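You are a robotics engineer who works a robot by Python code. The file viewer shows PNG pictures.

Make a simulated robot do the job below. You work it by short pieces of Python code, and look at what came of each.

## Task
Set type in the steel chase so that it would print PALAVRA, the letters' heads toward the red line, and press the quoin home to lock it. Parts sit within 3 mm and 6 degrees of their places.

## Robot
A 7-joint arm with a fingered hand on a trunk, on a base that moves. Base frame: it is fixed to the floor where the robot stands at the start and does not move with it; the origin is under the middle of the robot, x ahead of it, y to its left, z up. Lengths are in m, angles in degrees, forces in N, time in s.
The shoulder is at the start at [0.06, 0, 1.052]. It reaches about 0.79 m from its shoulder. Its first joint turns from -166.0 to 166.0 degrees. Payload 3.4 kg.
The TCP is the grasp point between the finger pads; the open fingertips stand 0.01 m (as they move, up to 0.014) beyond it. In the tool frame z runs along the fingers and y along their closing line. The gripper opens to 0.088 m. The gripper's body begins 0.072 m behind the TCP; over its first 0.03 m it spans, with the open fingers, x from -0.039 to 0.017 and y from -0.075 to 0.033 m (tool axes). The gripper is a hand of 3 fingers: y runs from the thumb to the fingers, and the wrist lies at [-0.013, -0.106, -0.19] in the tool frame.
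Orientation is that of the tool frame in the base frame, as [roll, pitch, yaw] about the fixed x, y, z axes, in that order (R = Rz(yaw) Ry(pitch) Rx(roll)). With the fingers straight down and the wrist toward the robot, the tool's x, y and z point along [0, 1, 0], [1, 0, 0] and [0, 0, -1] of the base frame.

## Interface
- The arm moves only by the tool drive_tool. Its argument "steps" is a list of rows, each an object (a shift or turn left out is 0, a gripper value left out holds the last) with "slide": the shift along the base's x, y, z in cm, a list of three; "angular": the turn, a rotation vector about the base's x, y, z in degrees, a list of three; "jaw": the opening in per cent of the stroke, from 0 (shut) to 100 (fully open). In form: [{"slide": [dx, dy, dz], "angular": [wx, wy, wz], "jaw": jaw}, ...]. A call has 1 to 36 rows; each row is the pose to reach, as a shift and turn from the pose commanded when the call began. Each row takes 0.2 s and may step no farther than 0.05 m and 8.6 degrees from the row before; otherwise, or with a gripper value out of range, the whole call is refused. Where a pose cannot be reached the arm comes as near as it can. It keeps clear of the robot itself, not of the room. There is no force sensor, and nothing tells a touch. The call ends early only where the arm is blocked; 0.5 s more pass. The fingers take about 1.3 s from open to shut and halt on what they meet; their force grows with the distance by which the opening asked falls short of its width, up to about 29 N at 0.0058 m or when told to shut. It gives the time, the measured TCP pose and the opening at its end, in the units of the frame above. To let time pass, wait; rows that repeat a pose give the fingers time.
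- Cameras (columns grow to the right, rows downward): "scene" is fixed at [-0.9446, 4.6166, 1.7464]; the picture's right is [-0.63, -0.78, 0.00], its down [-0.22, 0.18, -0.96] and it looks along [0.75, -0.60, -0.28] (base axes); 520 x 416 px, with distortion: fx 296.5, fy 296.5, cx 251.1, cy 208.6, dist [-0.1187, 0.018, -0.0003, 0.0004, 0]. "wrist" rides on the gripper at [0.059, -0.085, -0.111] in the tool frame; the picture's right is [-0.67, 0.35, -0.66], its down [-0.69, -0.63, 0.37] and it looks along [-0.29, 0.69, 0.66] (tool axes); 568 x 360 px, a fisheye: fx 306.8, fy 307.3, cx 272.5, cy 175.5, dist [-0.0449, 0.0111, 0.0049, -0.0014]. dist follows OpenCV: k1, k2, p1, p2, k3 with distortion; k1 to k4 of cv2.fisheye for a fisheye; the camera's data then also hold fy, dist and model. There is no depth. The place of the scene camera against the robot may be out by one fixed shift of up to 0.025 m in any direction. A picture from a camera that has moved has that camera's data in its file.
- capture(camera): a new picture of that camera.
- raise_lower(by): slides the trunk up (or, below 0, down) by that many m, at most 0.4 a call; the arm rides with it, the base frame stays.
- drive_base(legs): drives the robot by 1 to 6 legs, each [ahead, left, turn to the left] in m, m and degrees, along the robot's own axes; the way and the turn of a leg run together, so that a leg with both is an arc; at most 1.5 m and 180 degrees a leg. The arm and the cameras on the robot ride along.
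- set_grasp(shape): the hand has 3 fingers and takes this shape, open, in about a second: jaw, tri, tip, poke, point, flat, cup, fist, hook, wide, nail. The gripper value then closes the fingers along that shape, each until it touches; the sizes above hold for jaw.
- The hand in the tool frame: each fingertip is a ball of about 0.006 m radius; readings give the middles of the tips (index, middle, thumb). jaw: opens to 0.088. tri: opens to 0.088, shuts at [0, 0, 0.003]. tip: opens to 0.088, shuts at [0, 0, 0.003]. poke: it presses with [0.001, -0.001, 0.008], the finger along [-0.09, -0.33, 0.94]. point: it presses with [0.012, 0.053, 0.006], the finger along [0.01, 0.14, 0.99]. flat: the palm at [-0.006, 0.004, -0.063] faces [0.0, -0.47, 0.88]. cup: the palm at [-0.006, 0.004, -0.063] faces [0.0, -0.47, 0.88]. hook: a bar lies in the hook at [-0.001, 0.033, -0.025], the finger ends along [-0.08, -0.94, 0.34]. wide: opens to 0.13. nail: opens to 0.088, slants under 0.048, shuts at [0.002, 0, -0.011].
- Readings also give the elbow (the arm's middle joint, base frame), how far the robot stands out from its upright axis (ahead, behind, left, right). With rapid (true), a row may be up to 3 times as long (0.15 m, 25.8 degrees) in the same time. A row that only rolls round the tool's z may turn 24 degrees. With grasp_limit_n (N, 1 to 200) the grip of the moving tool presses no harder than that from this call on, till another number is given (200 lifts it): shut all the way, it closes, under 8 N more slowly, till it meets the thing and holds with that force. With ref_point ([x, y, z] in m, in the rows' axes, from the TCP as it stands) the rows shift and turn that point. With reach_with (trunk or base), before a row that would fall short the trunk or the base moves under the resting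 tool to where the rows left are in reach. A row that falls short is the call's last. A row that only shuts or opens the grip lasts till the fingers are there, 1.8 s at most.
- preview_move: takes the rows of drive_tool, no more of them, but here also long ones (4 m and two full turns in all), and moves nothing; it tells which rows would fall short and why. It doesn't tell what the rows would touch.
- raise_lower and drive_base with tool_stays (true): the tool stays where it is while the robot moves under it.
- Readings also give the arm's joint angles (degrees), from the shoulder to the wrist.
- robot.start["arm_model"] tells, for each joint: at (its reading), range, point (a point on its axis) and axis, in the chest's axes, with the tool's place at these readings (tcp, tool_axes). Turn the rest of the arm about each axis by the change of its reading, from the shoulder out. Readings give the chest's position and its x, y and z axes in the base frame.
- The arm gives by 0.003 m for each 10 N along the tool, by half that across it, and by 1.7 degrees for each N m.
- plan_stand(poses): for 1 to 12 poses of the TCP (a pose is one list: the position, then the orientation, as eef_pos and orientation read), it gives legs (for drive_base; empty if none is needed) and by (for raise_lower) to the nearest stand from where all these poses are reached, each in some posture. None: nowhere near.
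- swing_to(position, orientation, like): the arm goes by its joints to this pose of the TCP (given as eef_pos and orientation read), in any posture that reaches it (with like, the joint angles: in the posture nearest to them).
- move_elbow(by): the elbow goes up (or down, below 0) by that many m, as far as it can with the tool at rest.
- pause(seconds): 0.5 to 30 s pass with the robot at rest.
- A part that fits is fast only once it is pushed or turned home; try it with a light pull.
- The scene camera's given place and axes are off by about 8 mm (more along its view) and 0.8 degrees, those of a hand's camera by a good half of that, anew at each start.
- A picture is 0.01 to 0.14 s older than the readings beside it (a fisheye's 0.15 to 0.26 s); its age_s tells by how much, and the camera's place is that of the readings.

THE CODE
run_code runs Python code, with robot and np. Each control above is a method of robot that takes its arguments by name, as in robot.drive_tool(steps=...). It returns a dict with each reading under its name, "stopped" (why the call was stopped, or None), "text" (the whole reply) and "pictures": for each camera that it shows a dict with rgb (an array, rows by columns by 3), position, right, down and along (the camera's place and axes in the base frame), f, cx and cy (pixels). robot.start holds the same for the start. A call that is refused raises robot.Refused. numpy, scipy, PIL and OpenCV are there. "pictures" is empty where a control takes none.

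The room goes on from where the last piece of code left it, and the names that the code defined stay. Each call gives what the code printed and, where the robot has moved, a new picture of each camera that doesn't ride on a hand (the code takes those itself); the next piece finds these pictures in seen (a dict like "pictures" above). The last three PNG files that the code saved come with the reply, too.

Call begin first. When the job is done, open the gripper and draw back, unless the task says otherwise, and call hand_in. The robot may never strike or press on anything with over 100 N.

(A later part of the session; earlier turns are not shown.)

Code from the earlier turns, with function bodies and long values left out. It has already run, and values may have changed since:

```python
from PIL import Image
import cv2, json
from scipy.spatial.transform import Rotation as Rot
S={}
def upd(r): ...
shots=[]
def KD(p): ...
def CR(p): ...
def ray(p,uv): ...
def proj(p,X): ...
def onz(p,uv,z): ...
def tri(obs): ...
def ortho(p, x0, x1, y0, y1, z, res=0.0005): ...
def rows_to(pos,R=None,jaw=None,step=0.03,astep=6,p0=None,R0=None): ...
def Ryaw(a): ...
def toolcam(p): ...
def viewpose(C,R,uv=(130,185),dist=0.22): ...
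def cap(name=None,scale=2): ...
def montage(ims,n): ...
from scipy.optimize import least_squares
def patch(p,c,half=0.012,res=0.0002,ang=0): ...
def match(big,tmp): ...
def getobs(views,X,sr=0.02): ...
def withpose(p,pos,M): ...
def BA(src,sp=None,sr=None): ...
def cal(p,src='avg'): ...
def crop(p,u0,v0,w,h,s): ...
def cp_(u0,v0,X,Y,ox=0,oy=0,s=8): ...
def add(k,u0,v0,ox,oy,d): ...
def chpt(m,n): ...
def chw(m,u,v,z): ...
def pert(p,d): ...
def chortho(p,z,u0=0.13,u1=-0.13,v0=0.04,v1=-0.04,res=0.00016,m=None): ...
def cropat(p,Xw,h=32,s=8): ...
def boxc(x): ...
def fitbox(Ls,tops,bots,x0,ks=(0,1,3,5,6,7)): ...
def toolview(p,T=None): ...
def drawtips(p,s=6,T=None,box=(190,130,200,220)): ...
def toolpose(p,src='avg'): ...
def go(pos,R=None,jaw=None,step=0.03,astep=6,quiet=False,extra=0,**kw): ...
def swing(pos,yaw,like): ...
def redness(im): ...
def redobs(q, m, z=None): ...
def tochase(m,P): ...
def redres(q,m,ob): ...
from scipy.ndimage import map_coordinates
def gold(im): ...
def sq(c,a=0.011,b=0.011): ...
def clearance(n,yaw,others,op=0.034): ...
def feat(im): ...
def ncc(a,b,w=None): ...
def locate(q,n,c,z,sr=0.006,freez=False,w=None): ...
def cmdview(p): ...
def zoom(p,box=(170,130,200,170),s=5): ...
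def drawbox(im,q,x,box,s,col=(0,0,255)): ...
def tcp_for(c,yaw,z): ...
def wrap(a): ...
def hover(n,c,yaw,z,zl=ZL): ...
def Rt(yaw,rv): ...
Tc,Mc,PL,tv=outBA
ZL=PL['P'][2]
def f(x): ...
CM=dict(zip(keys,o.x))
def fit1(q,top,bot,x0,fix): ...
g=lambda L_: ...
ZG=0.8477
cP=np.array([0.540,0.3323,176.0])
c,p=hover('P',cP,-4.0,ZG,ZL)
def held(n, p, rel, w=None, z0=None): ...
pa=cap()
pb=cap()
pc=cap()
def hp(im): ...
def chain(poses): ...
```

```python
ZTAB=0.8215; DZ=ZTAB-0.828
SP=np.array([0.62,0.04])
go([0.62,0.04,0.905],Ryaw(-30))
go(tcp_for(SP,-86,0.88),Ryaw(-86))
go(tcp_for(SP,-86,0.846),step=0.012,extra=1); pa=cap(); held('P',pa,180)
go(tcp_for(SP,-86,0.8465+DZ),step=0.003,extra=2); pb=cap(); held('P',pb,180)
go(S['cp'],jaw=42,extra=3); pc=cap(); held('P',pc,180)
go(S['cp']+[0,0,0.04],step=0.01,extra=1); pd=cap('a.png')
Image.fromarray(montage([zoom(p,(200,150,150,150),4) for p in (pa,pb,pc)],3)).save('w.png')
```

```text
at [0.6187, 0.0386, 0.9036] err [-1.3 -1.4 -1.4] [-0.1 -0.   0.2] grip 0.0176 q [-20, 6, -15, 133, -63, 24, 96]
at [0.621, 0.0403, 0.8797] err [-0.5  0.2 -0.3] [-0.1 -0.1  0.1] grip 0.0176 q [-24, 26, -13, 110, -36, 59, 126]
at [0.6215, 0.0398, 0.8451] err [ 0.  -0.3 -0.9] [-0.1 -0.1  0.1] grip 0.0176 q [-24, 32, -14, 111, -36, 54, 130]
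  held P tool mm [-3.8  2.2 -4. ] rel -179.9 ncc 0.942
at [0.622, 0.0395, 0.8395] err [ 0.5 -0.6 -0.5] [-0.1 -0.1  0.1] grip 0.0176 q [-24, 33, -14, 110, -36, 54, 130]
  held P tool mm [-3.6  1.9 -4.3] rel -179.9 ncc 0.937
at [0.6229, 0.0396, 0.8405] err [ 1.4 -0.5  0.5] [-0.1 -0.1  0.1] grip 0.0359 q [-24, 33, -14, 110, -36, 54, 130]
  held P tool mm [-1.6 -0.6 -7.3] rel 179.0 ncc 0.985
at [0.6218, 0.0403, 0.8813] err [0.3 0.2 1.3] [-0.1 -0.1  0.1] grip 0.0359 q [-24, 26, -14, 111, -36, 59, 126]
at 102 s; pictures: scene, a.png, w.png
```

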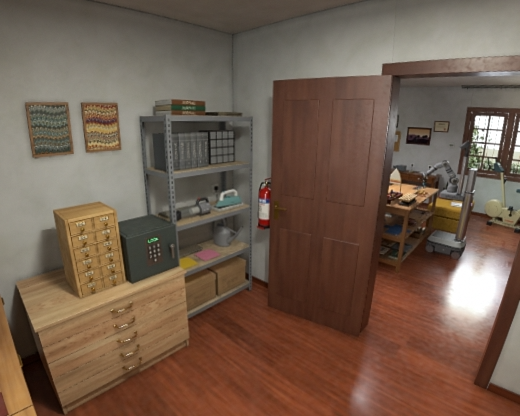

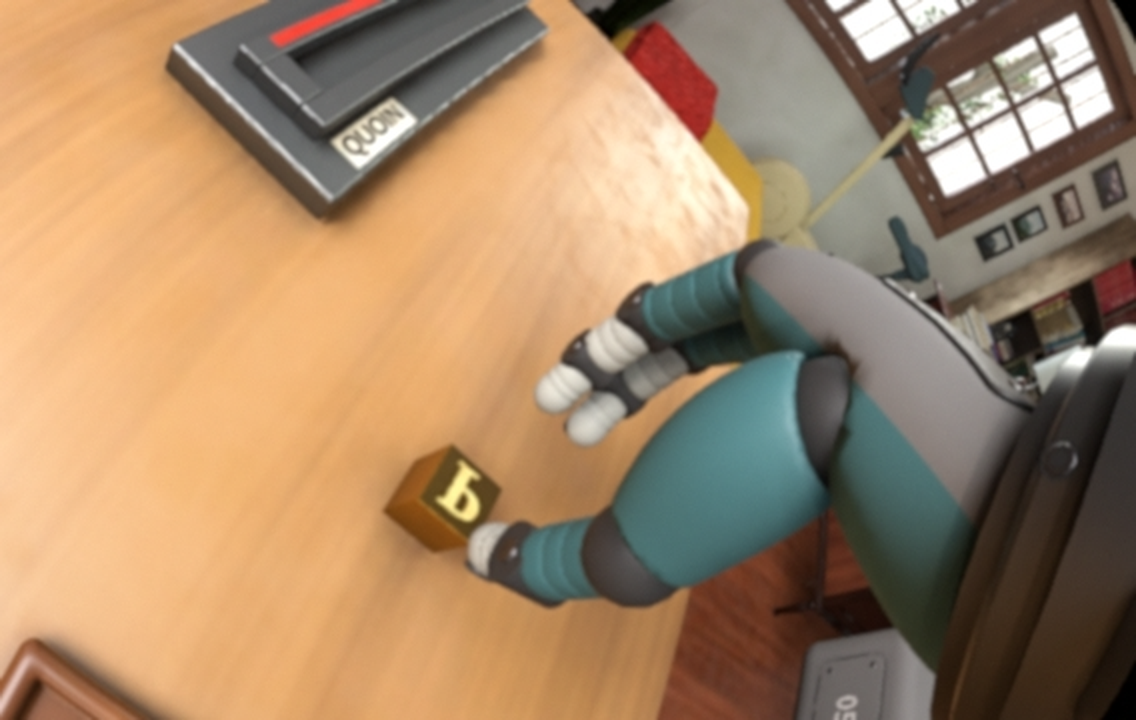

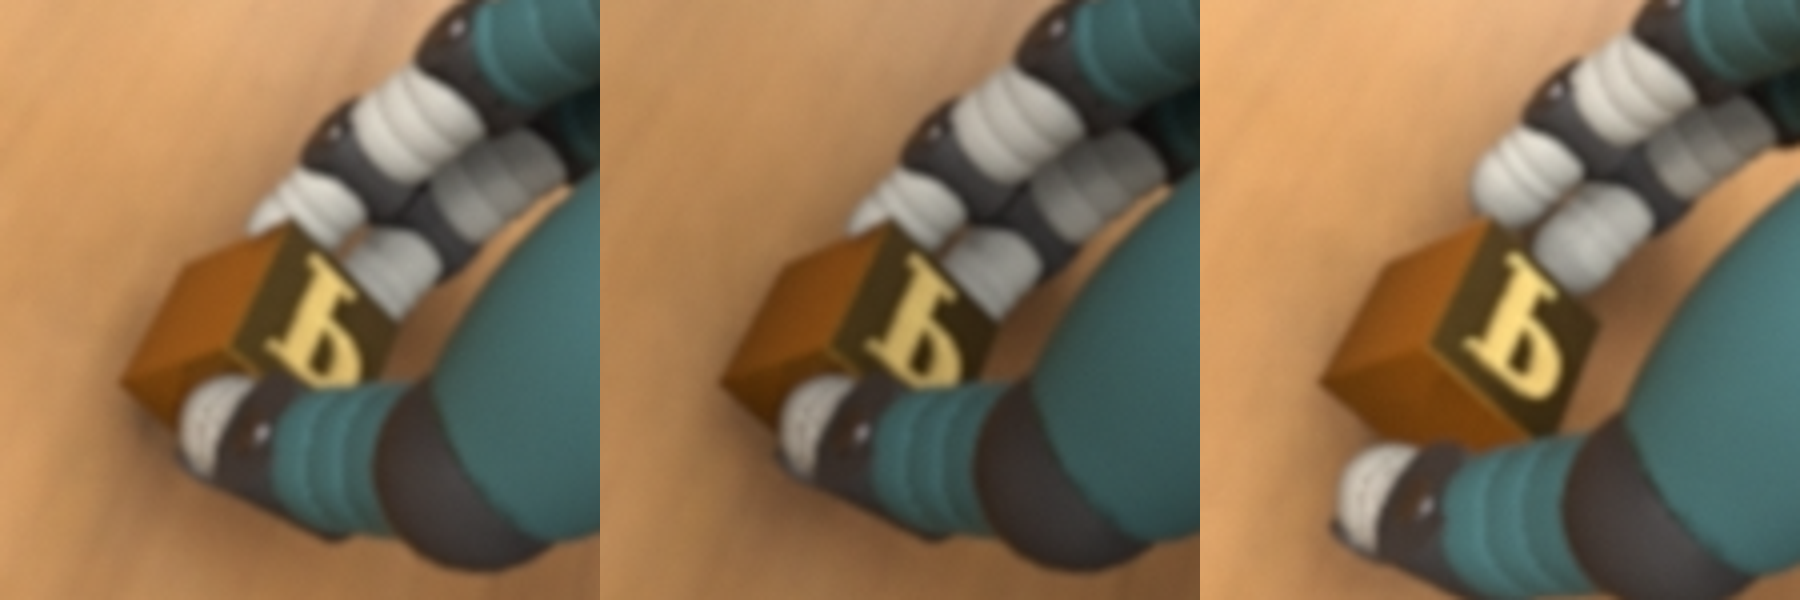

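```python
ZLT=ZL+DZ
cP=np.array([0.62,0.04,93.]); vv=[]
for y in (-86,-30,20,60,93):
    go(tcp_for(SP,y,0.90)+Ryaw(y)@np.array([-0.02,-0.0,0]),Ryaw(y),extra=2); p=cap()
    c,_,s=locate(cal(p),'P',cP,ZLT); print(y,np.round(c,4),round(s,3)); vv.append((cal(p),proj(cal(p),[c[0],c[1],ZLT])[0]))
Xp,res=tri(vv); print(Xp,res)
```

```text
at [0.5999, 0.0372, 0.9009] err [-1.6 -1.5  0.9] [-0.1 -0.2  0.2] grip 0.0359 q [-25, 20, -14, 116, -36, 60, 127]
-86 [6.18200e-01 3.92000e-02 9.31403e+01] 0.992
at [0.6105, 0.0234, 0.8999] err [-0.2 -0.6 -0.1] [-0.3  0.1  0.2] grip 0.0359 q [-20, 5, -18, 136, -68, 22, 98]
-30 [6.20100e-01 3.97000e-02 9.28445e+01] 0.988
at [0.6257, 0.0239, 0.8991] err [-0.6  1.3 -0.9] [ 0.  -0.1 -0.2] grip 0.0359 q [81, 22, 70, 132, -12, 8, -22]
20 [6.19100e-01 3.91000e-02 9.25568e+01] 0.99
at [0.6361, 0.0304, 0.8984] err [ 0.1 -0.4 -1.6] [-0.1  0.1 -0.1] grip 0.0359 q [82, 52, 76, 114, -25, 37, -55]
60 [6.2070e-01 3.9500e-02 9.3357e+01] 0.979
at [0.6371, 0.0407, 0.8993] err [-1.4 -0.3 -0.7] [ 0.1 -0.3 -0.2] grip 0.0359 q [70, 64, 77, 98, -28, 63, -80]
93 [6.19200e-01 3.88000e-02 9.32955e+01] 0.983
[0.61934974 0.03931107 0.84553213] [array([-1.1, -1.3]), array([0.8, 1.2]), array([ 0.4, -0.6]), array([-1.6, -0.2]), array([ 0.9, -0.5])]
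at 113 s; pictures: scene
```

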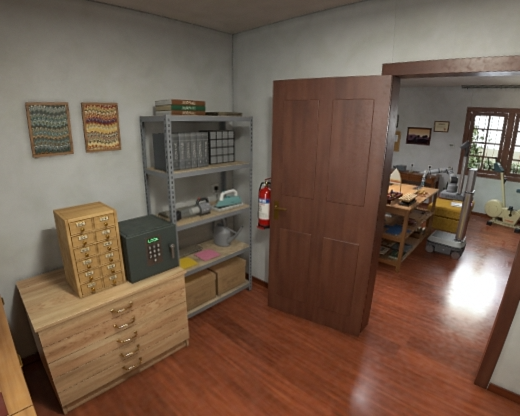

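```python
def pick(n,c,yaw,zl,jaw=39,depth=0.0040,force=14):
    c=np.array(c,float)
    go(tcp_for(c,yaw,max(S['cp'][2],zl+0.035)),Ryaw(yaw),jaw=jaw,quiet=True)
    go(tcp_for(c,yaw,zl+0.022),step=0.015,quiet=True,extra=1)
    p=cap(); c2,_,s=locate(cmdview(p),n,c,zl); print('  hover d',np.round((c2-c)*[1000,1000,1],1),round(s,3))
    if np.linalg.norm(c2[:2]-c[:2])>0.004: raise RuntimeError('sort not where expected')
    c[:2]=(c[:2]+c2[:2])/2
    go(tcp_for(c,yaw,zl-depth),step=0.009,extra=2)
    pa=cap(); c2,_,s=locate(cmdview(pa),n,c,zl); print('  low d',np.round((c2-c)*[1000,1000,1],1),round(s,3))
    t,rel=held(n,pa,wrap(c[2]-yaw),z0=-depth)
    go(S['cp'],jaw=0,extra=3,grasp_limit_n=force); print('  ',S['r']['fingertips'])
    go(S['cp']+[0,0,0.035],step=0.008,extra=1); print('  ',S['r']['fingertips'])
    pc=cap(); held(n,pc,rel,z0=-depth)
    return pa,pc
pa,pc=pick('P',[0.6193,0.0393,93.0],93.0,0.8455)
Image.fromarray(montage([zoom(p,(200,165,120,120),7) for p in (pa,pc)],2)).save('w.png')
```

```text
hover d [-0.6  0.4  0. ] 0.947
at [0.6175, 0.0397, 0.8417] err [0.  0.3 0.2] [ 0.1 -0.3 -0.2] grip 0.0341 q [72, 68, 71, 104, -31, 56, -83]
  low d [ 0.7 -0.2  0.5] 0.963
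  held P tool mm [-2.2 -0.2 -4. ] rel 0.5 ncc 0.963
at [0.6173, 0.0398, 0.8416] err [-0.2  0.4  0.1] [ 0.1 -0.3 -0.2] grip 0.0164 q [72, 68, 71, 104, -31, 56, -83]
   [[0.0062, 0.0143, 0.0027], [-0.0086, 0.015, 0.0033], [0.0, -0.0157, 0.0027]]
at [0.6182, 0.0399, 0.8754] err [ 0.7  0.5 -1.1] [ 0.1 -0.3 -0.2] grip 0.0164 q [73, 64, 75, 104, -28, 59, -81]
   [[0.0062, 0.0143, 0.0027], [-0.0086, 0.015, 0.0033], [0.0, -0.0157, 0.0027]]
  held P tool mm [-2.6  1.1 -4. ] rel -0.4 ncc 0.871
at 120 s; pictures: scene, w.png
```

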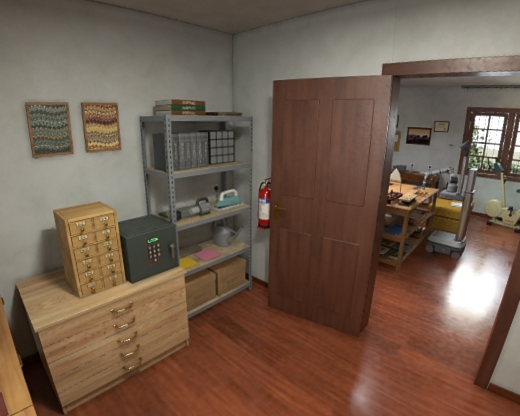

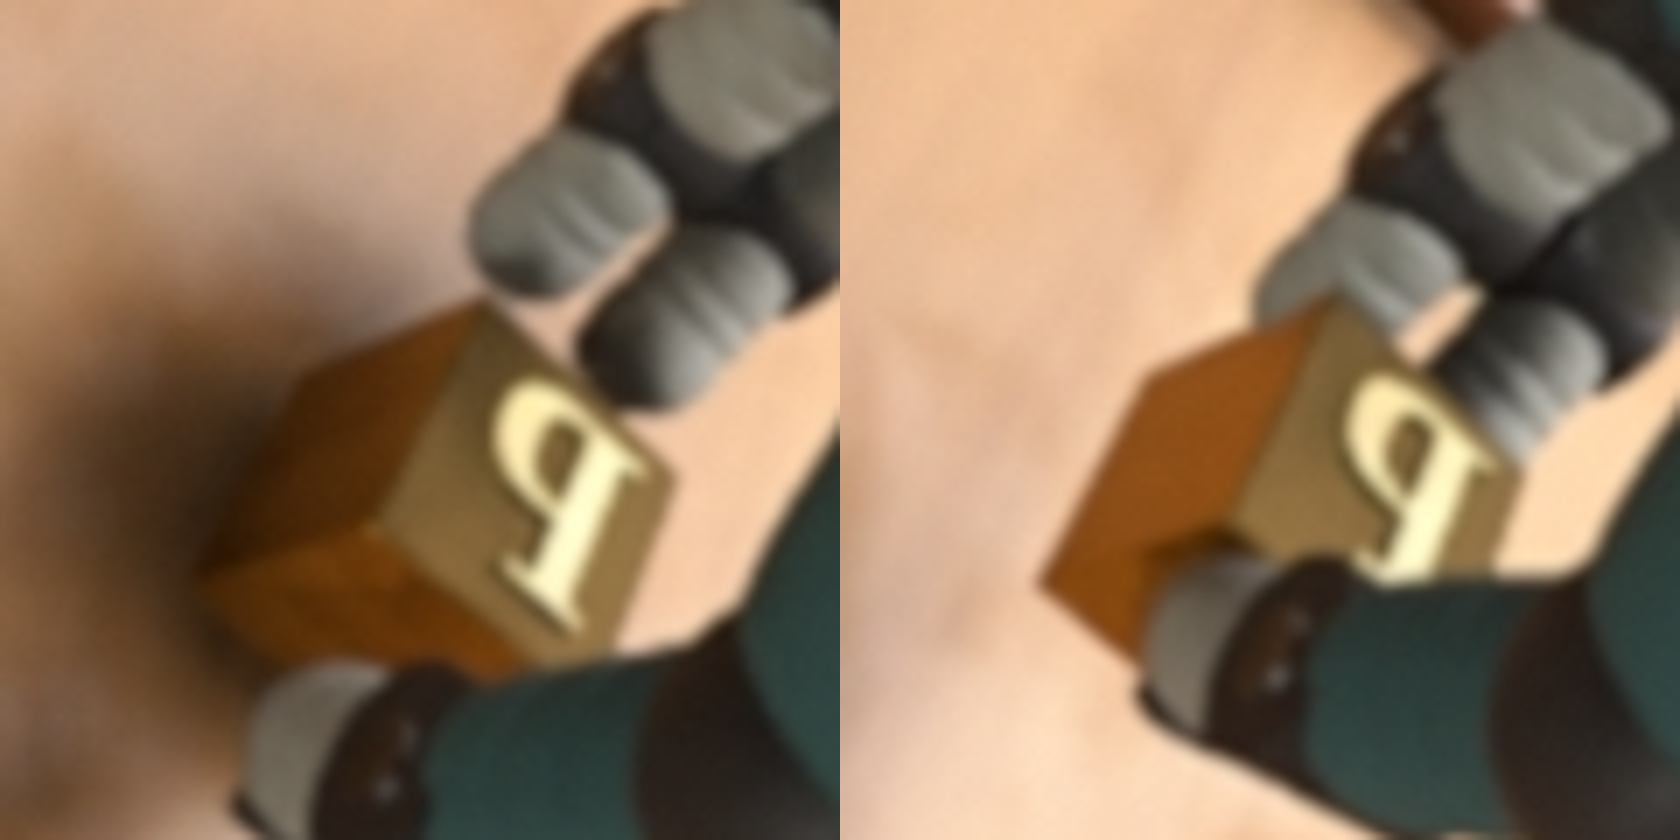

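```python
from scipy.ndimage import gaussian_filter
def cube(x,dims):
    # tool frame; x[:3] centre of the top face, x[3:6] rotation about it
    a,b,h=dims; R=Rot.from_rotvec(x[3:6]).as_matrix()
    V=np.array([[sx*a/2,sy*b/2,z] for z in (0,h) for sx,sy in ((1,1),(1,-1),(-1,-1),(-1,1))])
    return V@R.T+x[:3]
EDG=[(0,1,.1,.85),(0,4,.12,.88),(4,5,.1,.9),(5,1,.1,.55),(5,6,.08,.3),(0,3,.12,.88),(3,2,.1,.4)]
def fitcube(p,x0,dims,sig=(.002,.002,.0005,.035,.035,.035),edges=EDG,freed=False,show=None):
    q=toolview(p); im=gaussian_filter(np.sqrt(p['rgb'].astype(float)),(0.5,0.5,0)); x0=np.array(x0,float); x=x0.copy(); dm=np.array(dims,float)
    for it,rng in enumerate((3.5,2.5,1.5,1.5)):
        V=cube(x,dm); ob=[]
        for a,b,t0,t1 in edges:
            for t in np.arange(t0,t1+1e-6,0.05):
                P=V[a]+(V[b]-V[a])*t; u=proj(q,[P,P+(V[b]-V[a])*0.01]); d=u[1]-u[0]; d/=np.linalg.norm(d); nn=np.array([-d[1],d[0]])
                s=np.arange(-rng-.75,rng+.76,0.125)
                prof=np.mean([np.stack([map_coordinates(im[...,c],(u[0]+s[:,None]*nn+k*d).T[::-1],order=1) for c in range(3)],1) for k in(-1,0,1)],0)
                g=np.linalg.norm(prof[12:]-prof[:-12],axis=1); i=g.argmax()
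                if 0<i<len(g)-1 and g[i]>0.25: ob.append((a,b,t,u[0]+nn*s[i+6],nn))
        def f(y):
            d_=y[6:] if freed else dm
            V=cube(y[:6],d_); P=np.array([V[a]+(V[b]-V[a])*t for a,b,t,_,_ in ob])
            r=((proj(q,P)-np.array([o[3] for o in ob]))*np.array([o[4] for o in ob])).sum(1)/0.5
            r=np.sign(r)*np.sqrt(np.log1p(r*r))*0.7
            return np.r_[r,(y[:6]-x0)/np.array(sig),(y[6:]-dims)/0.002]
        o=least_squares(f,np.r_[x,dm],x_scale=[.001]*3+[.02]*3+[.001]*3); x=o.x[:6]
        if freed: dm=o.x[6:]
    V=cube(x,dm); bc=V[4:].mean(0)
    print('  cube top',np.round(x[:3]*1000,1),'rot',np.round(np.degrees(x[3:]),1),'bottom',np.round(bc*1000,1),'n',len(ob),'rms',round(np.sqrt(np.mean(o.fun[:len(ob)]**2)),2),np.round(dm*1000,1) if freed else '')
    box=np.array((200,165,120,120)); s=7; vis=zoom(p,tuple(box),s).copy()
    for a,b in [(0,1),(1,2),(2,3),(3,0),(4,5),(5,6),(0,4),(1,5)]:
        cv2.polylines(vis,[np.round((proj(q,np.linspace(V[a],V[b],6))-box[:2]+.5)*s-.5).astype(np.int32)],False,(0,0,255),1)
    for o_ in ob: cv2.circle(vis,tuple(int(v) for v in np.round((o_[3]-box[:2]+.5)*s-.5)),2,(0,255,0),-1)
    return x,bc,vis
DIM=(0.0217,0.0217,0.0217)
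x0=[-0.0022,-0.0002,-0.0019,0,0,0]
_,_,v0=fitcube(pa,x0,DIM,sig=(.0003,.0003,.0003,.003,.003,.005),freed=True)
_,_,v1=fitcube(pa,x0,DIM)
xh,bc,v2=fitcube(pc,x0,DIM)
Image.fromarray(montage([v0,v2],2)).save('w.png')
```

```text
cube top [-2.6 -0.1 -2.2] rot [-0.   0.  -0.1] bottom [-2.6 -0.1 20.7] n 78 rms 0.3 [21.5 21.7 22.9]
  cube top [-2.6 -0.7 -2.3] rot [0.3 1.4 0.1] bottom [-2.  -0.8 19.4] n 80 rms 0.37 
  cube top [-3.4  0.4 -2.2] rot [1.8 1.7 0.3] bottom [-2.7 -0.2 19.5] n 79 rms 0.45
at 120 s; pictures: w.png
```

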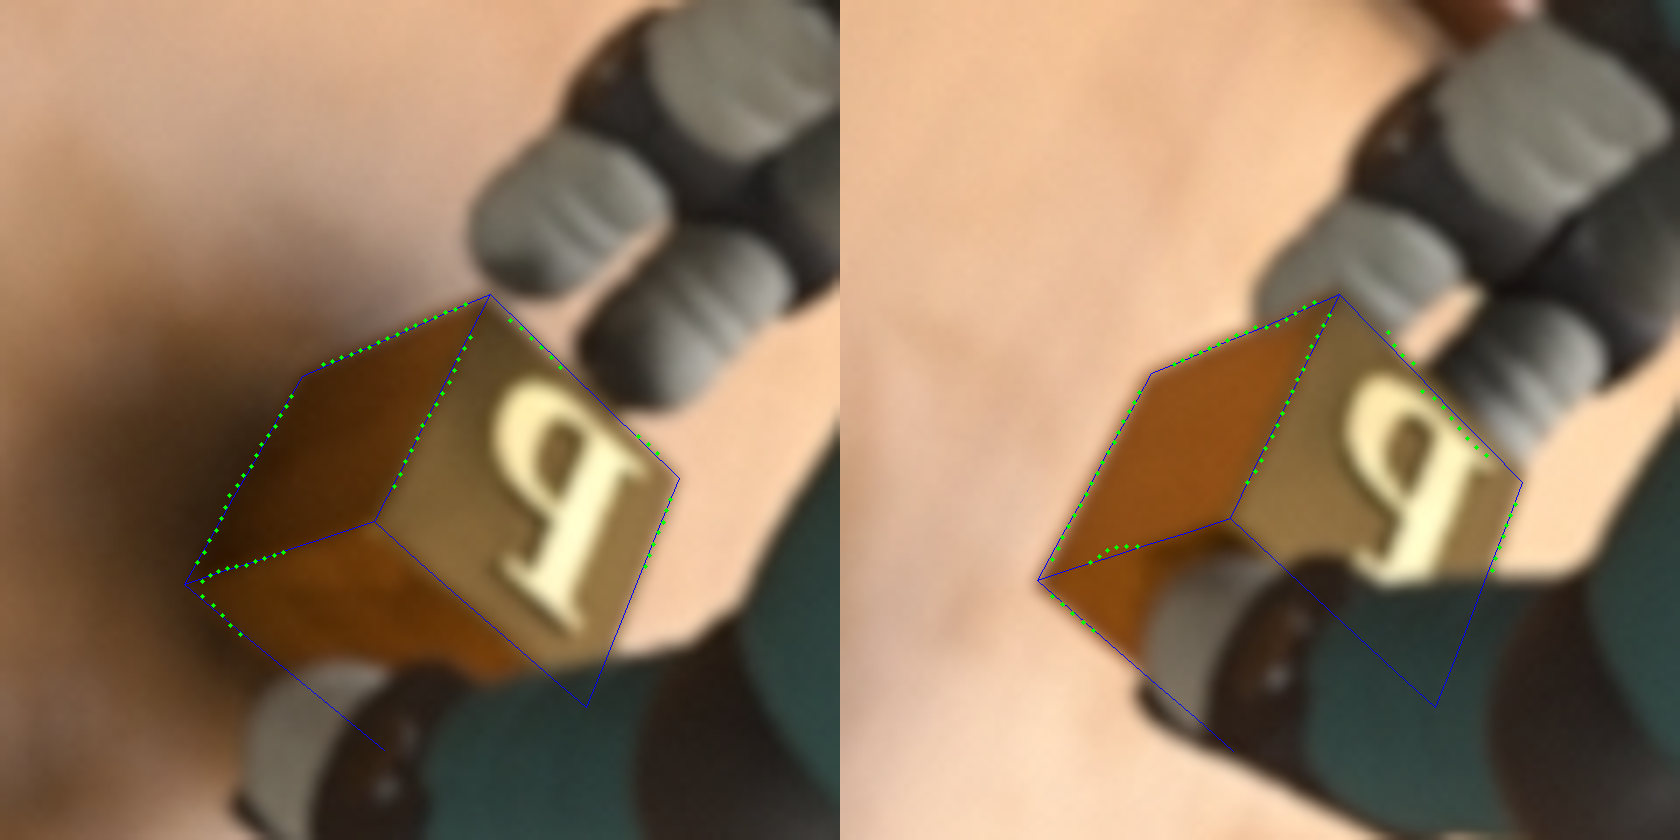

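```python
DIM=(0.0216,0.0217,0.0225)
CY=np.degrees(CM['yaw'])
def seechase(p,quiet=False):
    # chase as seen from the commanded pose: shift (u,v), yaw; height held near the model's
    q=cmdview(p); ob=redobs(q,CM)
    def mk(x):
        m=dict(CM); c=chw(CM,x[0],x[1],0); m['x'],m['y']=c[0],c[1]; m['yaw']=CM['yaw']+x[2]; m['zt']=CM['zt']+x[3]; m['zp']=CM['zp']+x[3]; return m
    f=lambda x:np.r_[redres(q,mk(x),ob),x/np.array([.001,.001,.01,.0006])]
    o=least_squares(f,np.zeros(4),x_scale=.001,loss='soft_l1')
    if not quiet: print('  chase du,dv,dyaw,dz',np.round(o.x*[1000,1000,57.3,1000],2),'n',[round(t[1],3) if t[0]=='c' else ('E',t[1]) for t in ob][::3],sum(t[0]=='e' for t in ob),'ends')
    return mk(o.x)
def overlay(p,m,xh=None,dims=None,box=(170,150,150,150),s=7):
    q=cmdview(p); box=np.array(box); vis=zoom(p,tuple(box),s).copy()
    def ln(qq,A,B,col): cv2.polylines(vis,[np.round((proj(qq,np.linspace(A,B,30))-box[:2]+.5)*s-.5).astype(np.int32)],False,col,1)
    for v in (m['g'],-m['g']): ln(q,chw(m,-m['Lr'],v,m['zt']),chw(m,m['Lr'],v,m['zt']),(0,255,0))
    for u in (m['Lr'],-m['Lr']): ln(q,chw(m,u,m['g'],m['zt']),chw(m,u,-m['g'],m['zt']),(0,255,0))
    ln(q,chw(m,-m['Lr'],m['g'],m['zp']),chw(m,m['Lr'],m['g'],m['zp']),(0,255,255))
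    if xh is not None:
        V=cube(xh,dims or DIM)
        for a,b in [(0,1),(1,2),(2,3),(3,0),(4,5),(5,6),(0,4),(1,5)]: ln(toolview(p),V[a],V[b],(0,0,255))
    return vis
def tcp_place(m,u,v,zbot,bc,R): return chw(m,u,v,zbot)-R@bc
xh,bc,v2=fitcube(pc,[-0.003,0.0005,-0.002,0,0,0],DIM)
go(S['cp']+[0,0,0.03],quiet=True)
go([0.68,-0.05,0.91],Ryaw(CY),step=0.02,astep=5)
U0=-CM['Lr']+0.011
go(tcp_place(CM,U0+0.003,0,0.885,bc,Ryaw(CY)),step=0.02)
go(tcp_place(CM,U0+0.003,0,CM['zt']+0.008,bc,Ryaw(CY)),step=0.01,extra=2)
p=cap('a.png'); m=seechase(p); xh,bc,v2=fitcube(p,[-0.003,0.0005,-0.002,0,0,0],DIM)
print(np.round(tochase(m,p['cp']+p['cR']@bc)*1000,1),U0)
Image.fromarray(overlay(p,m,xh)).save('w.png')
```

```text
cube top [-3.4  1.1 -2.1] rot [ 1.7  0.8 -0.2] bottom [-3.1  0.4 20.4] n 73 rms 0.35 
at [0.6787, -0.0495, 0.9104] err [-1.3  0.5  0.4] [-0.1 -0.3  0.2] grip 0.0176 q [68, 24, 51, 118, -14, 12, -14]
at [0.7814, -0.1995, 0.906] err [ 1.7 -2.   0.6] [ 0.1 -0.1 -0. ] grip 0.0176 q [61, 55, 44, 70, -19, 35, -30]
at [0.7795, -0.1987, 0.8718] err [-0.2 -1.2 -0.9] [ 0.  -0.2 -0. ] grip 0.0176 q [61, 58, 43, 71, -20, 31, -30]
  chase du,dv,dyaw,dz [ 0.5  -0.97 -0.1  -0.06] n [np.float64(-0.065), np.float64(-0.035), np.float64(-0.005), np.float64(0.025), np.float64(0.055), np.float64(0.085)] 1 ends
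  cube top [-3.3  0.7 -1.8] rot [ 1.   2.5 -0.5] bottom [-2.3  0.3 20.7] n 74 rms 0.42 
[[-78.6   1.  852. ]] -0.08196599277236073
at 129 s; pictures: scene, a.png, w.png
```

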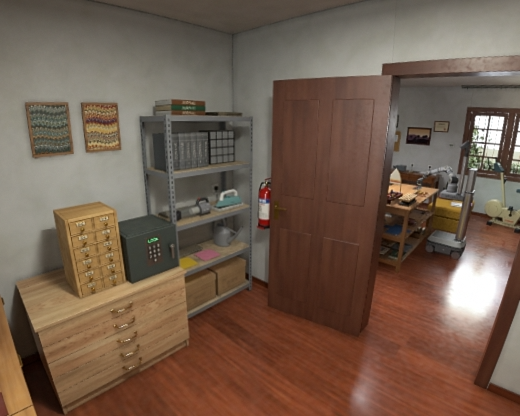

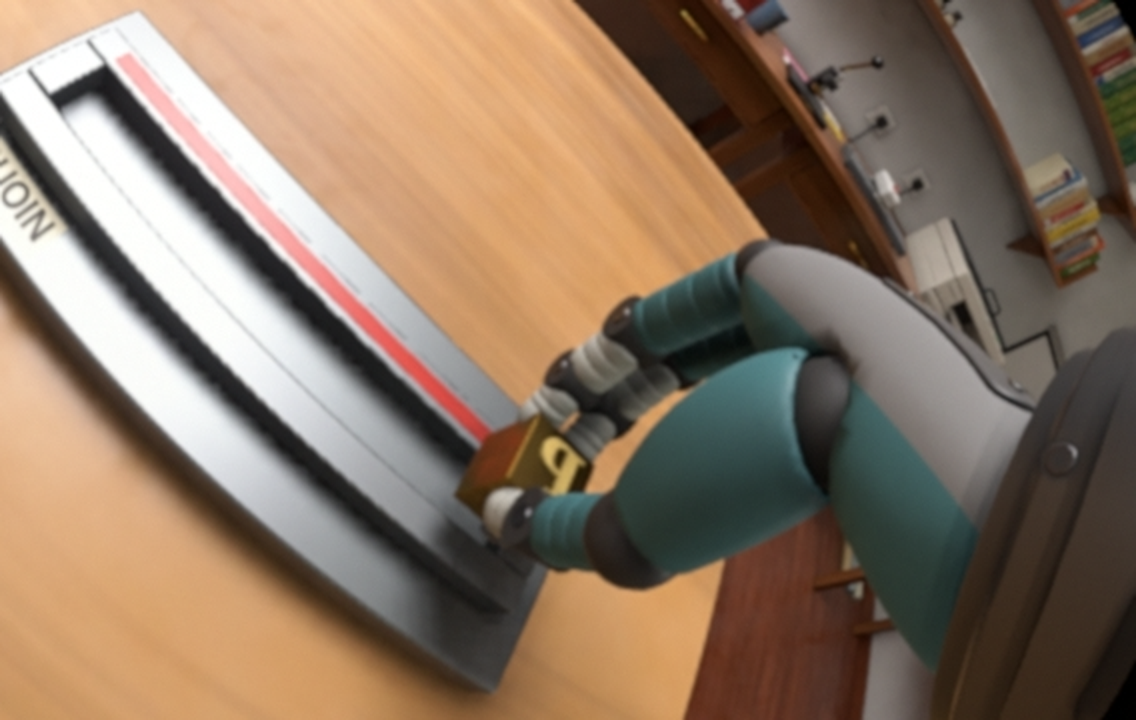

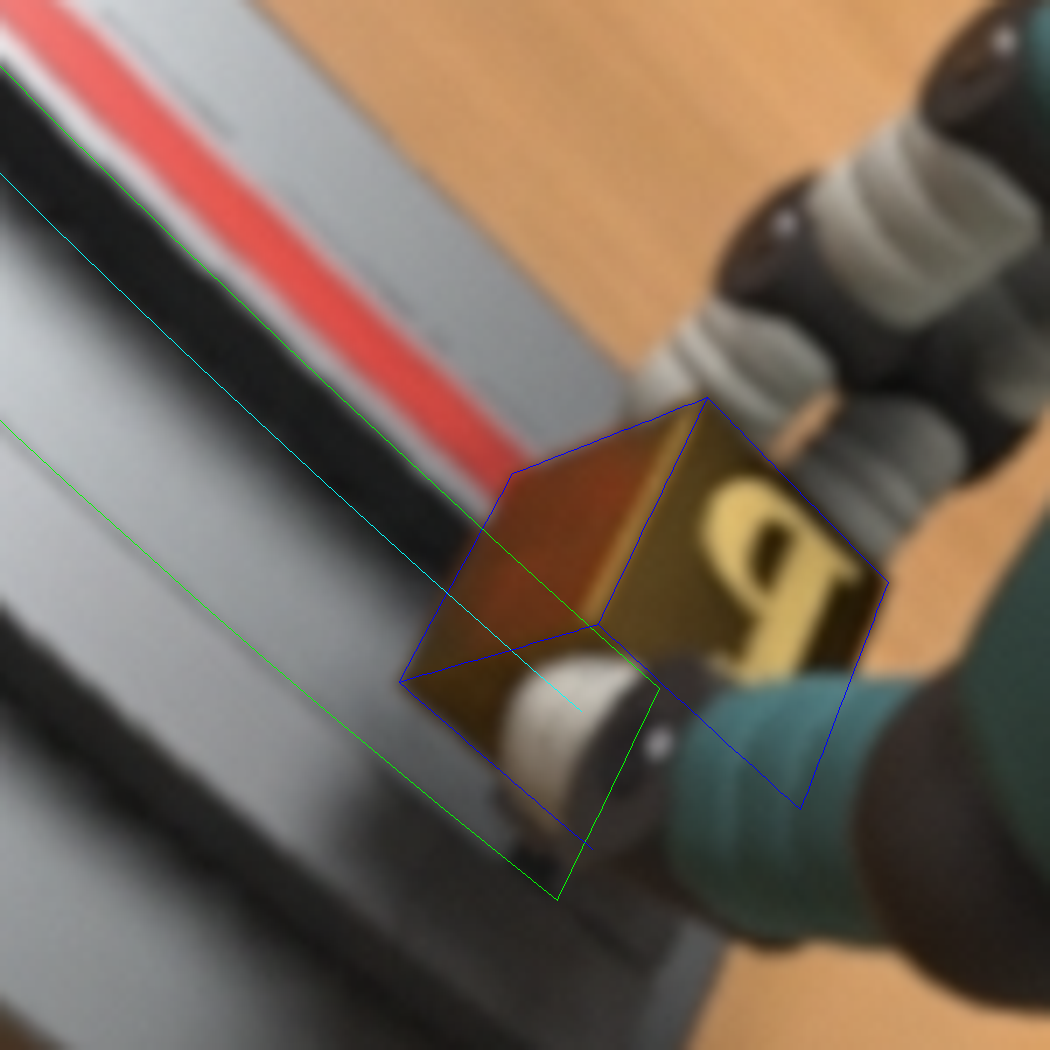

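```python
def state(bc=None,x0=None,dims=None,**kw):
    p=cap(); m=seechase(p,quiet=True); xh,b,_=fitcube(p,x0 if x0 is not None else [-0.003,0.0005,-0.002,0,0,0],dims or DIM,**kw)
    c=tochase(m,p['cp']+p['cR']@b)[0]; c[2]-=m['zt']
    print('  sort bottom in chase u,v,z(mm from wall top)',np.round(c*1000,1),'chase dv',round(tochase(CM,[m['x'],m['y'],0])[0][1]*1000,2),'du',round(tochase(CM,[m['x'],m['y'],0])[0][0]*1000,2),'dyaw',round(np.degrees(m['yaw'])-CY,2),'dz',round((m['zt']-CM['zt'])*1000,2))
    return p,m,xh,b
bcP=np.array([-0.0028,0.0003,0.0205]); RC=Ryaw(CY)
go(tcp_place(m,U0+0.003,0,m['zt']+0.0015,bcP,RC),step=0.004,extra=2)
p,m,xh,b=state()
Image.fromarray(overlay(p,m,xh)).save('w.png')
```

```text
at [0.7792, -0.1988, 0.8671] err [ 0.6 -1.4  0.8] [ 0.  -0.2 -0. ] grip 0.0176 q [61, 58, 43, 71, -20, 30, -31]
  cube top [-2.  -0.9 -1.9] rot [-0.8 -0.5 -0.3] bottom [-2.2 -0.6 20.6] n 75 rms 0.52 
  sort bottom in chase u,v,z(mm from wall top) [-78.8  -0.9   1.3] chase dv -1.07 du 1.02 dyaw -0.08 dz 0.0
at 130 s; pictures: scene, w.png
```

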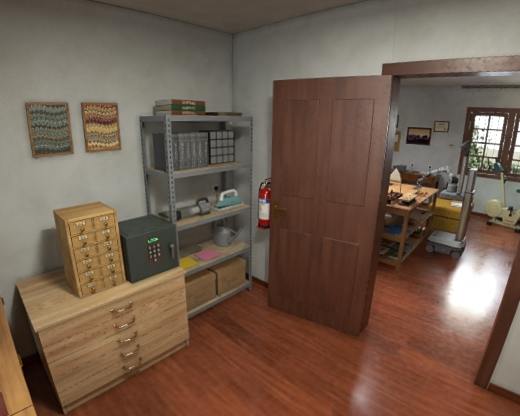

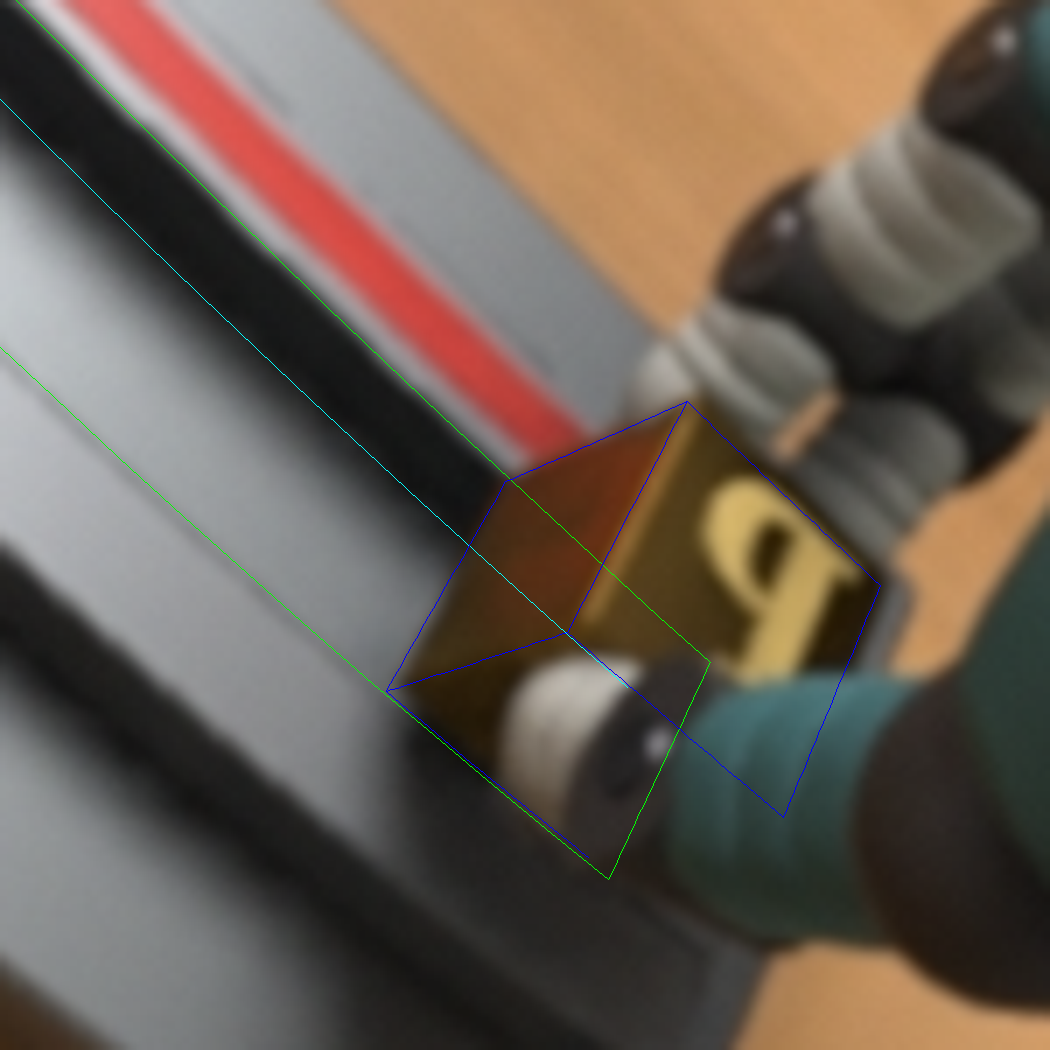

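```python
def shift(p,pref,box=(268,228,28,20)):
    u,v,w,h=box
    a=crop(pref,u,v,w,h,4); b=crop(p,u-8,v-8,w+16,h+16,4)
    dy,dx,s=match(b,a); return np.round([-dx/4,-dy/4,s],2)
pref=p; mref=m; seq=[]
for dz in (-0.002,-0.005,-0.008):
    go(tcp_place(mref,U0+0.003,0,mref['zt']+dz,bcP,RC),step=0.002,extra=2)
    p=cap(); m=seechase(p); sh=shift(p,pref); print('  shift px',sh,S['r']['fingertips']); seq.append(overlay(p,m,None,(200,180,110,110),5))
    if np.abs(sh[:2]).max()>1.5: break
Image.fromarray(montage(seq,3)).save('w.png')
```

```text
at [0.7782, -0.1966, 0.8638] err [-0.3  0.3  1. ] [ 0.  -0.2 -0. ] grip 0.0176 q [61, 58, 42, 72, -20, 30, -30]
  chase du,dv,dyaw,dz [-0.11 -1.01 -0.04 -0.26] n [np.float64(-0.065), np.float64(-0.035), np.float64(-0.005), np.float64(0.025), np.float64(0.055), np.float64(0.085)] 1 ends
  shift px [ 0.35 -0.12  0.99] [[0.0062, 0.0143, 0.0027], [-0.0078, 0.0145, 0.0036], [0.0009, -0.0149, 0.0019]]
Traceback (most recent call last):
  File "code42", line 9, in <module>
    p=cap(); m=seechase(p); sh=shift(p,pref); print('  shift px',sh,S['r']['fingertips']); seq.append(overlay(p,m,None,(200,180,110,110),5))
                                                                                                      ~~~~~~~^^^^^^^^^^^^^^^^^^^^^^^^^^^^^^
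  File "code40", line 14, in overlay
    q=cmdview(p); box=np.array(box); vis=zoom(p,tuple(box),s).copy()
                                                ~~~~~^^^^^
TypeError: iteration over a 0-d array
at 131 s; pictures: scene
```

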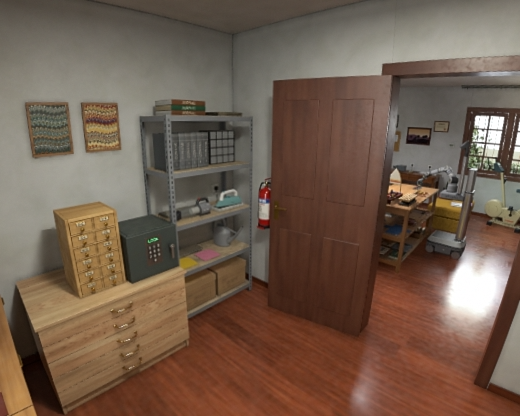

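```python
ov=lambda p,m: overlay(p,m,box=(200,180,110,110),s=5)
seq=[ov(p,m)]
for dz in (-0.005,-0.008):
    go(tcp_place(mref,U0+0.003,0,mref['zt']+dz,bcP,RC),step=0.002,extra=2)
    p=cap(); m=seechase(p); sh=shift(p,pref); print('  shift px',sh,S['r']['fingertips']); seq.append(ov(p,m))
    if np.abs(sh[:2]).max()>1.5: break
Image.fromarray(montage(seq,3)).save('w.png')
```

```text
at [0.7788, -0.1973, 0.8634] err [ 0.3 -0.4  3.6] [ 0.  -0.2 -0. ] grip 0.0176 q [61, 59, 42, 72, -20, 30, -31]
  chase du,dv,dyaw,dz [-1.46 -2.29 -0.07 -0.95] n [np.float64(-0.065), np.float64(-0.035), np.float64(-0.005), np.float64(0.025), np.float64(0.055), np.float64(0.085)] 1 ends
  shift px [ 1.23 -0.56  0.99] [[0.0062, 0.0143, 0.0027], [-0.0078, 0.0145, 0.0036], [0.0009, -0.0149, 0.0019]]
at [0.7803, -0.1961, 0.8607] err [1.8 0.8 3.9] [ 0.  -0.2  0.1] grip 0.0181 q [61, 59, 42, 72, -20, 29, -31]
  chase du,dv,dyaw,dz [-1.93 -3.57 -0.09 -1.33] n [np.float64(-0.065), np.float64(-0.035), np.float64(-0.005), np.float64(0.025), np.float64(0.055), np.float64(0.085)] 1 ends
  shift px [ 3.46 -2.75  0.91] [[0.0062, 0.0143, 0.0027], [-0.0078, 0.0145, 0.0034], [0.0009, -0.0149, 0.0019]]
at 133 s; pictures: scene, w.png
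```

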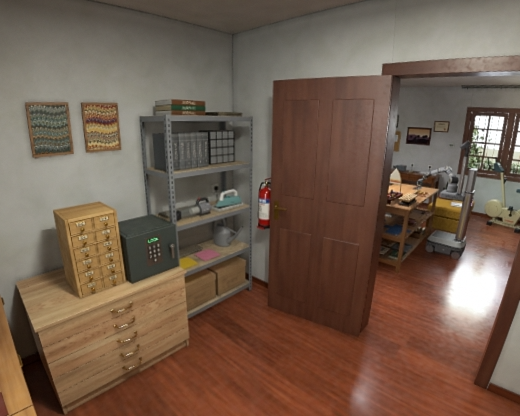

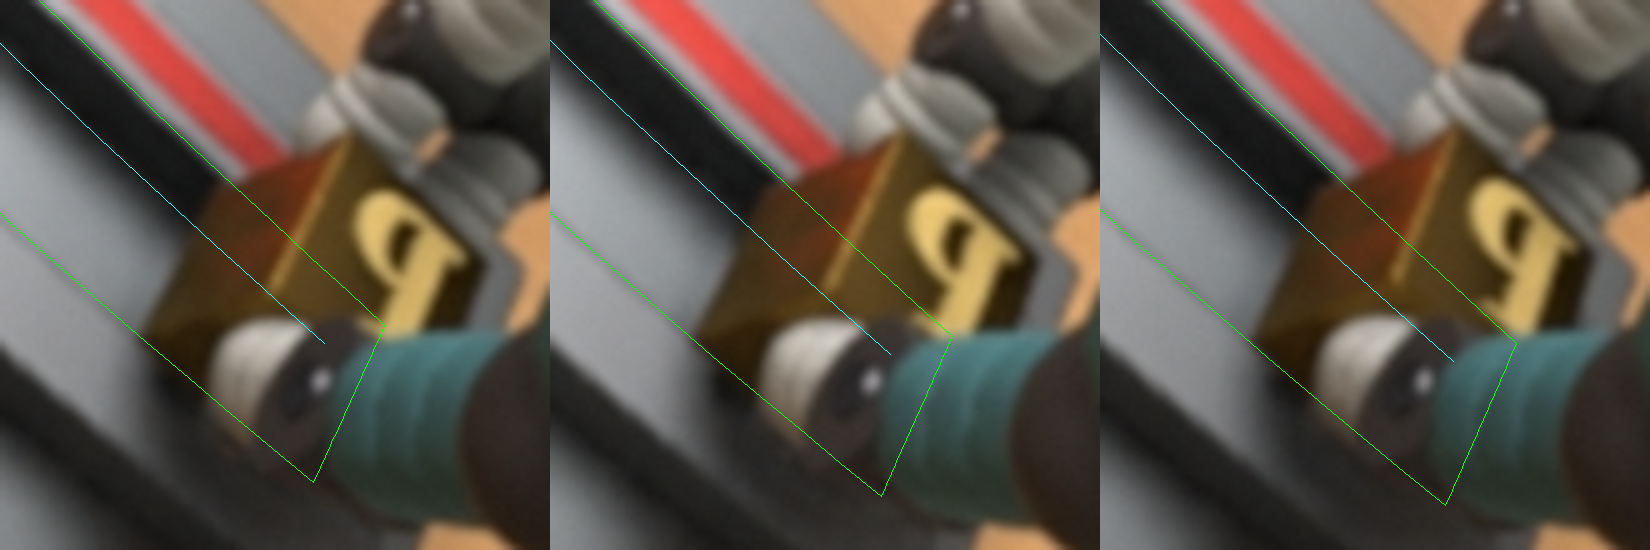

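```python
go(tcp_place(mref,U0+0.003,0,mref['zt']+0.010,bcP,RC),step=0.005,extra=2)
p=cap(); m=seechase(p); print(shift(p,pref)); p_up=p
go(S['cp']+[-0.0,0,0.02],quiet=True)
go(S['cp']+[-0.12,0.02,0],extra=1)
p=cap(); xh,bc,v2=fitcube(p,[-0.003,0.002,-0.003,0.06,0,0],DIM,sig=(.002,.002,.001,.08,.05,.05))
Image.fromarray(montage([v2,zoom(p_up,(200,165,120,120),7)],2)).save('w.png')
```

```text
at [0.7785, -0.1969, 0.8746] err [-0.   0.  -0.2] [ 0.1 -0.1  0.1] grip 0.0182 q [61, 57, 43, 72, -19, 31, -30]
  chase du,dv,dyaw,dz [ 1.02  0.08 -0.03  0.23] n [np.float64(-0.065), np.float64(-0.035), np.float64(-0.005), np.float64(0.025), np.float64(0.055), np.float64(0.085)] 1 ends
[ 1.59 -1.11  0.96]
at [0.6582, -0.1783, 0.8951] err [-0.3 -1.4  0.3] [ 0.  -0.2 -0.2] grip 0.0182 q [88, 39, 56, 108, -16, 20, -34]
  cube top [-3.3  1.4 -3. ] rot [ 4.9  2.1 -0.5] bottom [-2.4 -0.5 19.4] n 78 rms 0.26
at 137 s; pictures: scene, w.png
```

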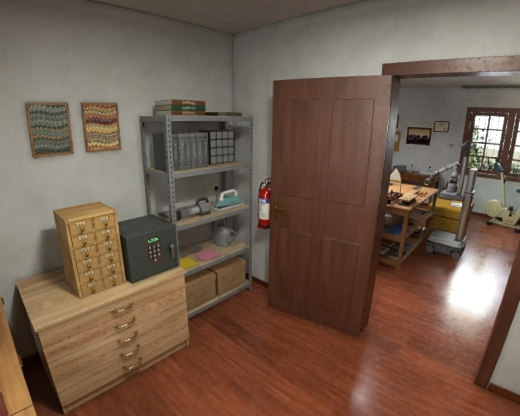

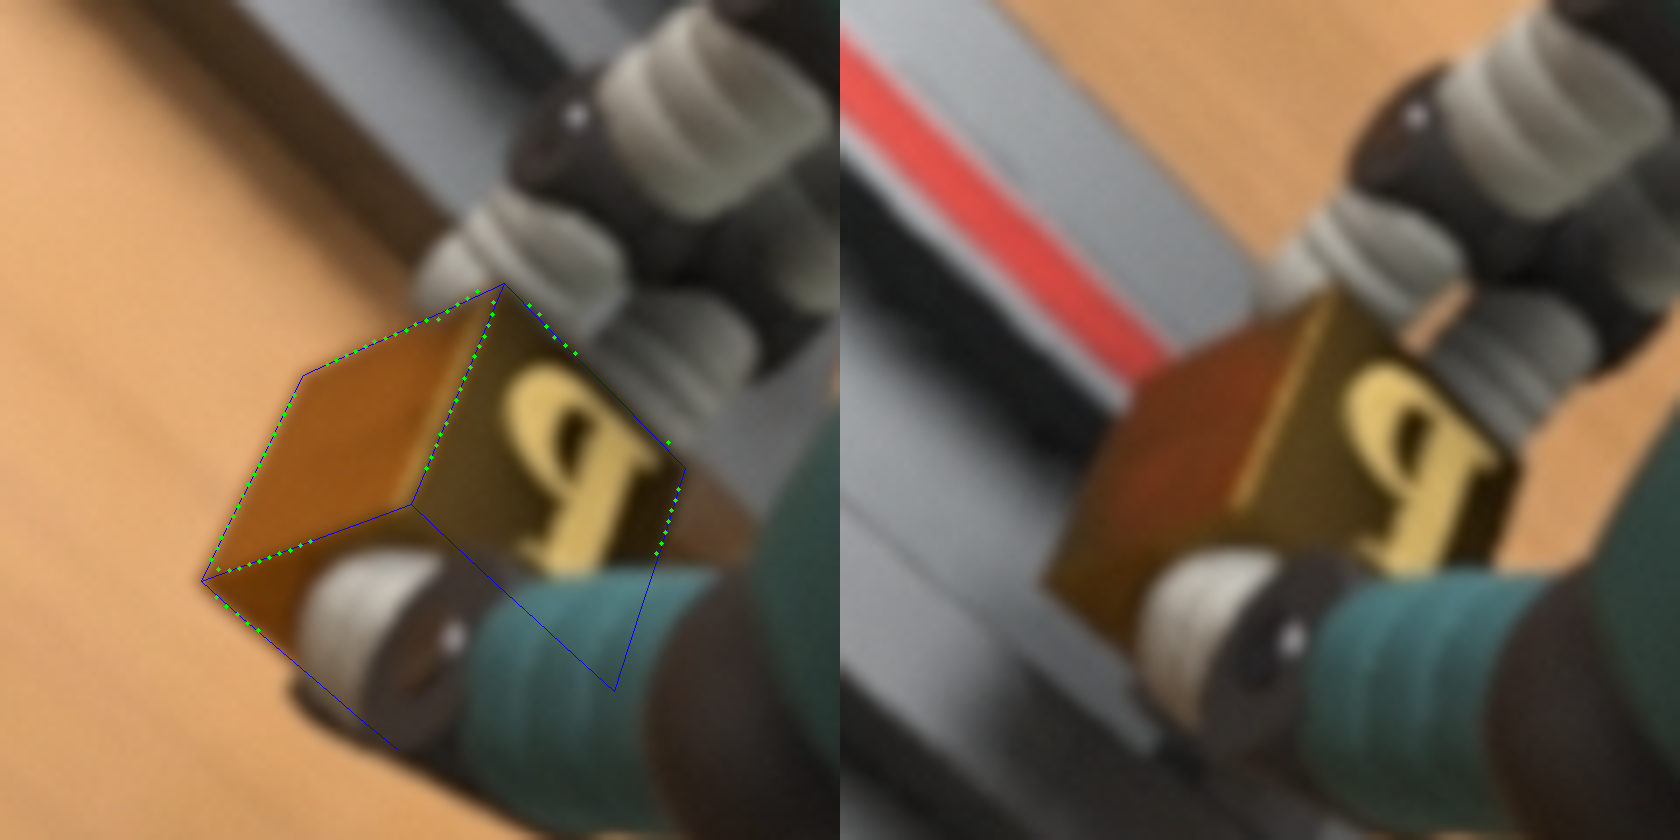

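```python
zc=ZTAB+0.0200
go([S['cp'][0],S['cp'][1],zc+0.008],step=0.012,quiet=True)
go([S['cp'][0],S['cp'][1],zc],step=0.003,extra=2)
go(S['cp'],jaw=39,extra=3)
pa=cap(); t,rel=held('P',pa,0,z0=S['cp'][2]-0.8455)
xa,_,v0=fitcube(pa,[t[0],t[1],t[2]+0.002,0,0,0],DIM)
Image.fromarray(v0).save('w.png')
# profiles across the chase in the near views
near=[p_ for p_ in shots if 'cp' in p_ and np.linalg.norm(p_['cp'][:2]-[0.779,-0.197])<0.005 and p_['cp'][2]<0.88]
print(len(near),[round(p_['cp'][2],4) for p_ in near])
Image.fromarray(montage([chortho(cmdview(p_),CM['zt'],0.13,-0.13,0.06,-0.065,0.00025) for p_ in (near[1],near[-1])],1)).save('a.png')
```

```text
at [0.6585, -0.1777, 0.8406] err [-0.  -0.8 -0.9] [ 0.1 -0.1 -0.1] grip 0.0171 q [83, 45, 49, 108, -19, 13, -35]
at [0.6583, -0.1776, 0.8405] err [-0.2 -0.7 -1. ] [ 0.  -0.1 -0.1] grip 0.0336 q [83, 45, 49, 108, -19, 13, -35]
  held P tool mm [-1.2 -0.9 -4. ] rel -0.7 ncc 0.968
  cube top [-2.7 -0.1 -1.7] rot [ 0.8  1.3 -0.3] bottom [-2.2 -0.5 20.8] n 82 rms 0.32 
6 [np.float64(0.8727), np.float64(0.8663), np.float64(0.8628), np.float64(0.8598), np.float64(0.8568), np.float64(0.8748)]
at 141 s; pictures: scene, w.png, a.png
```

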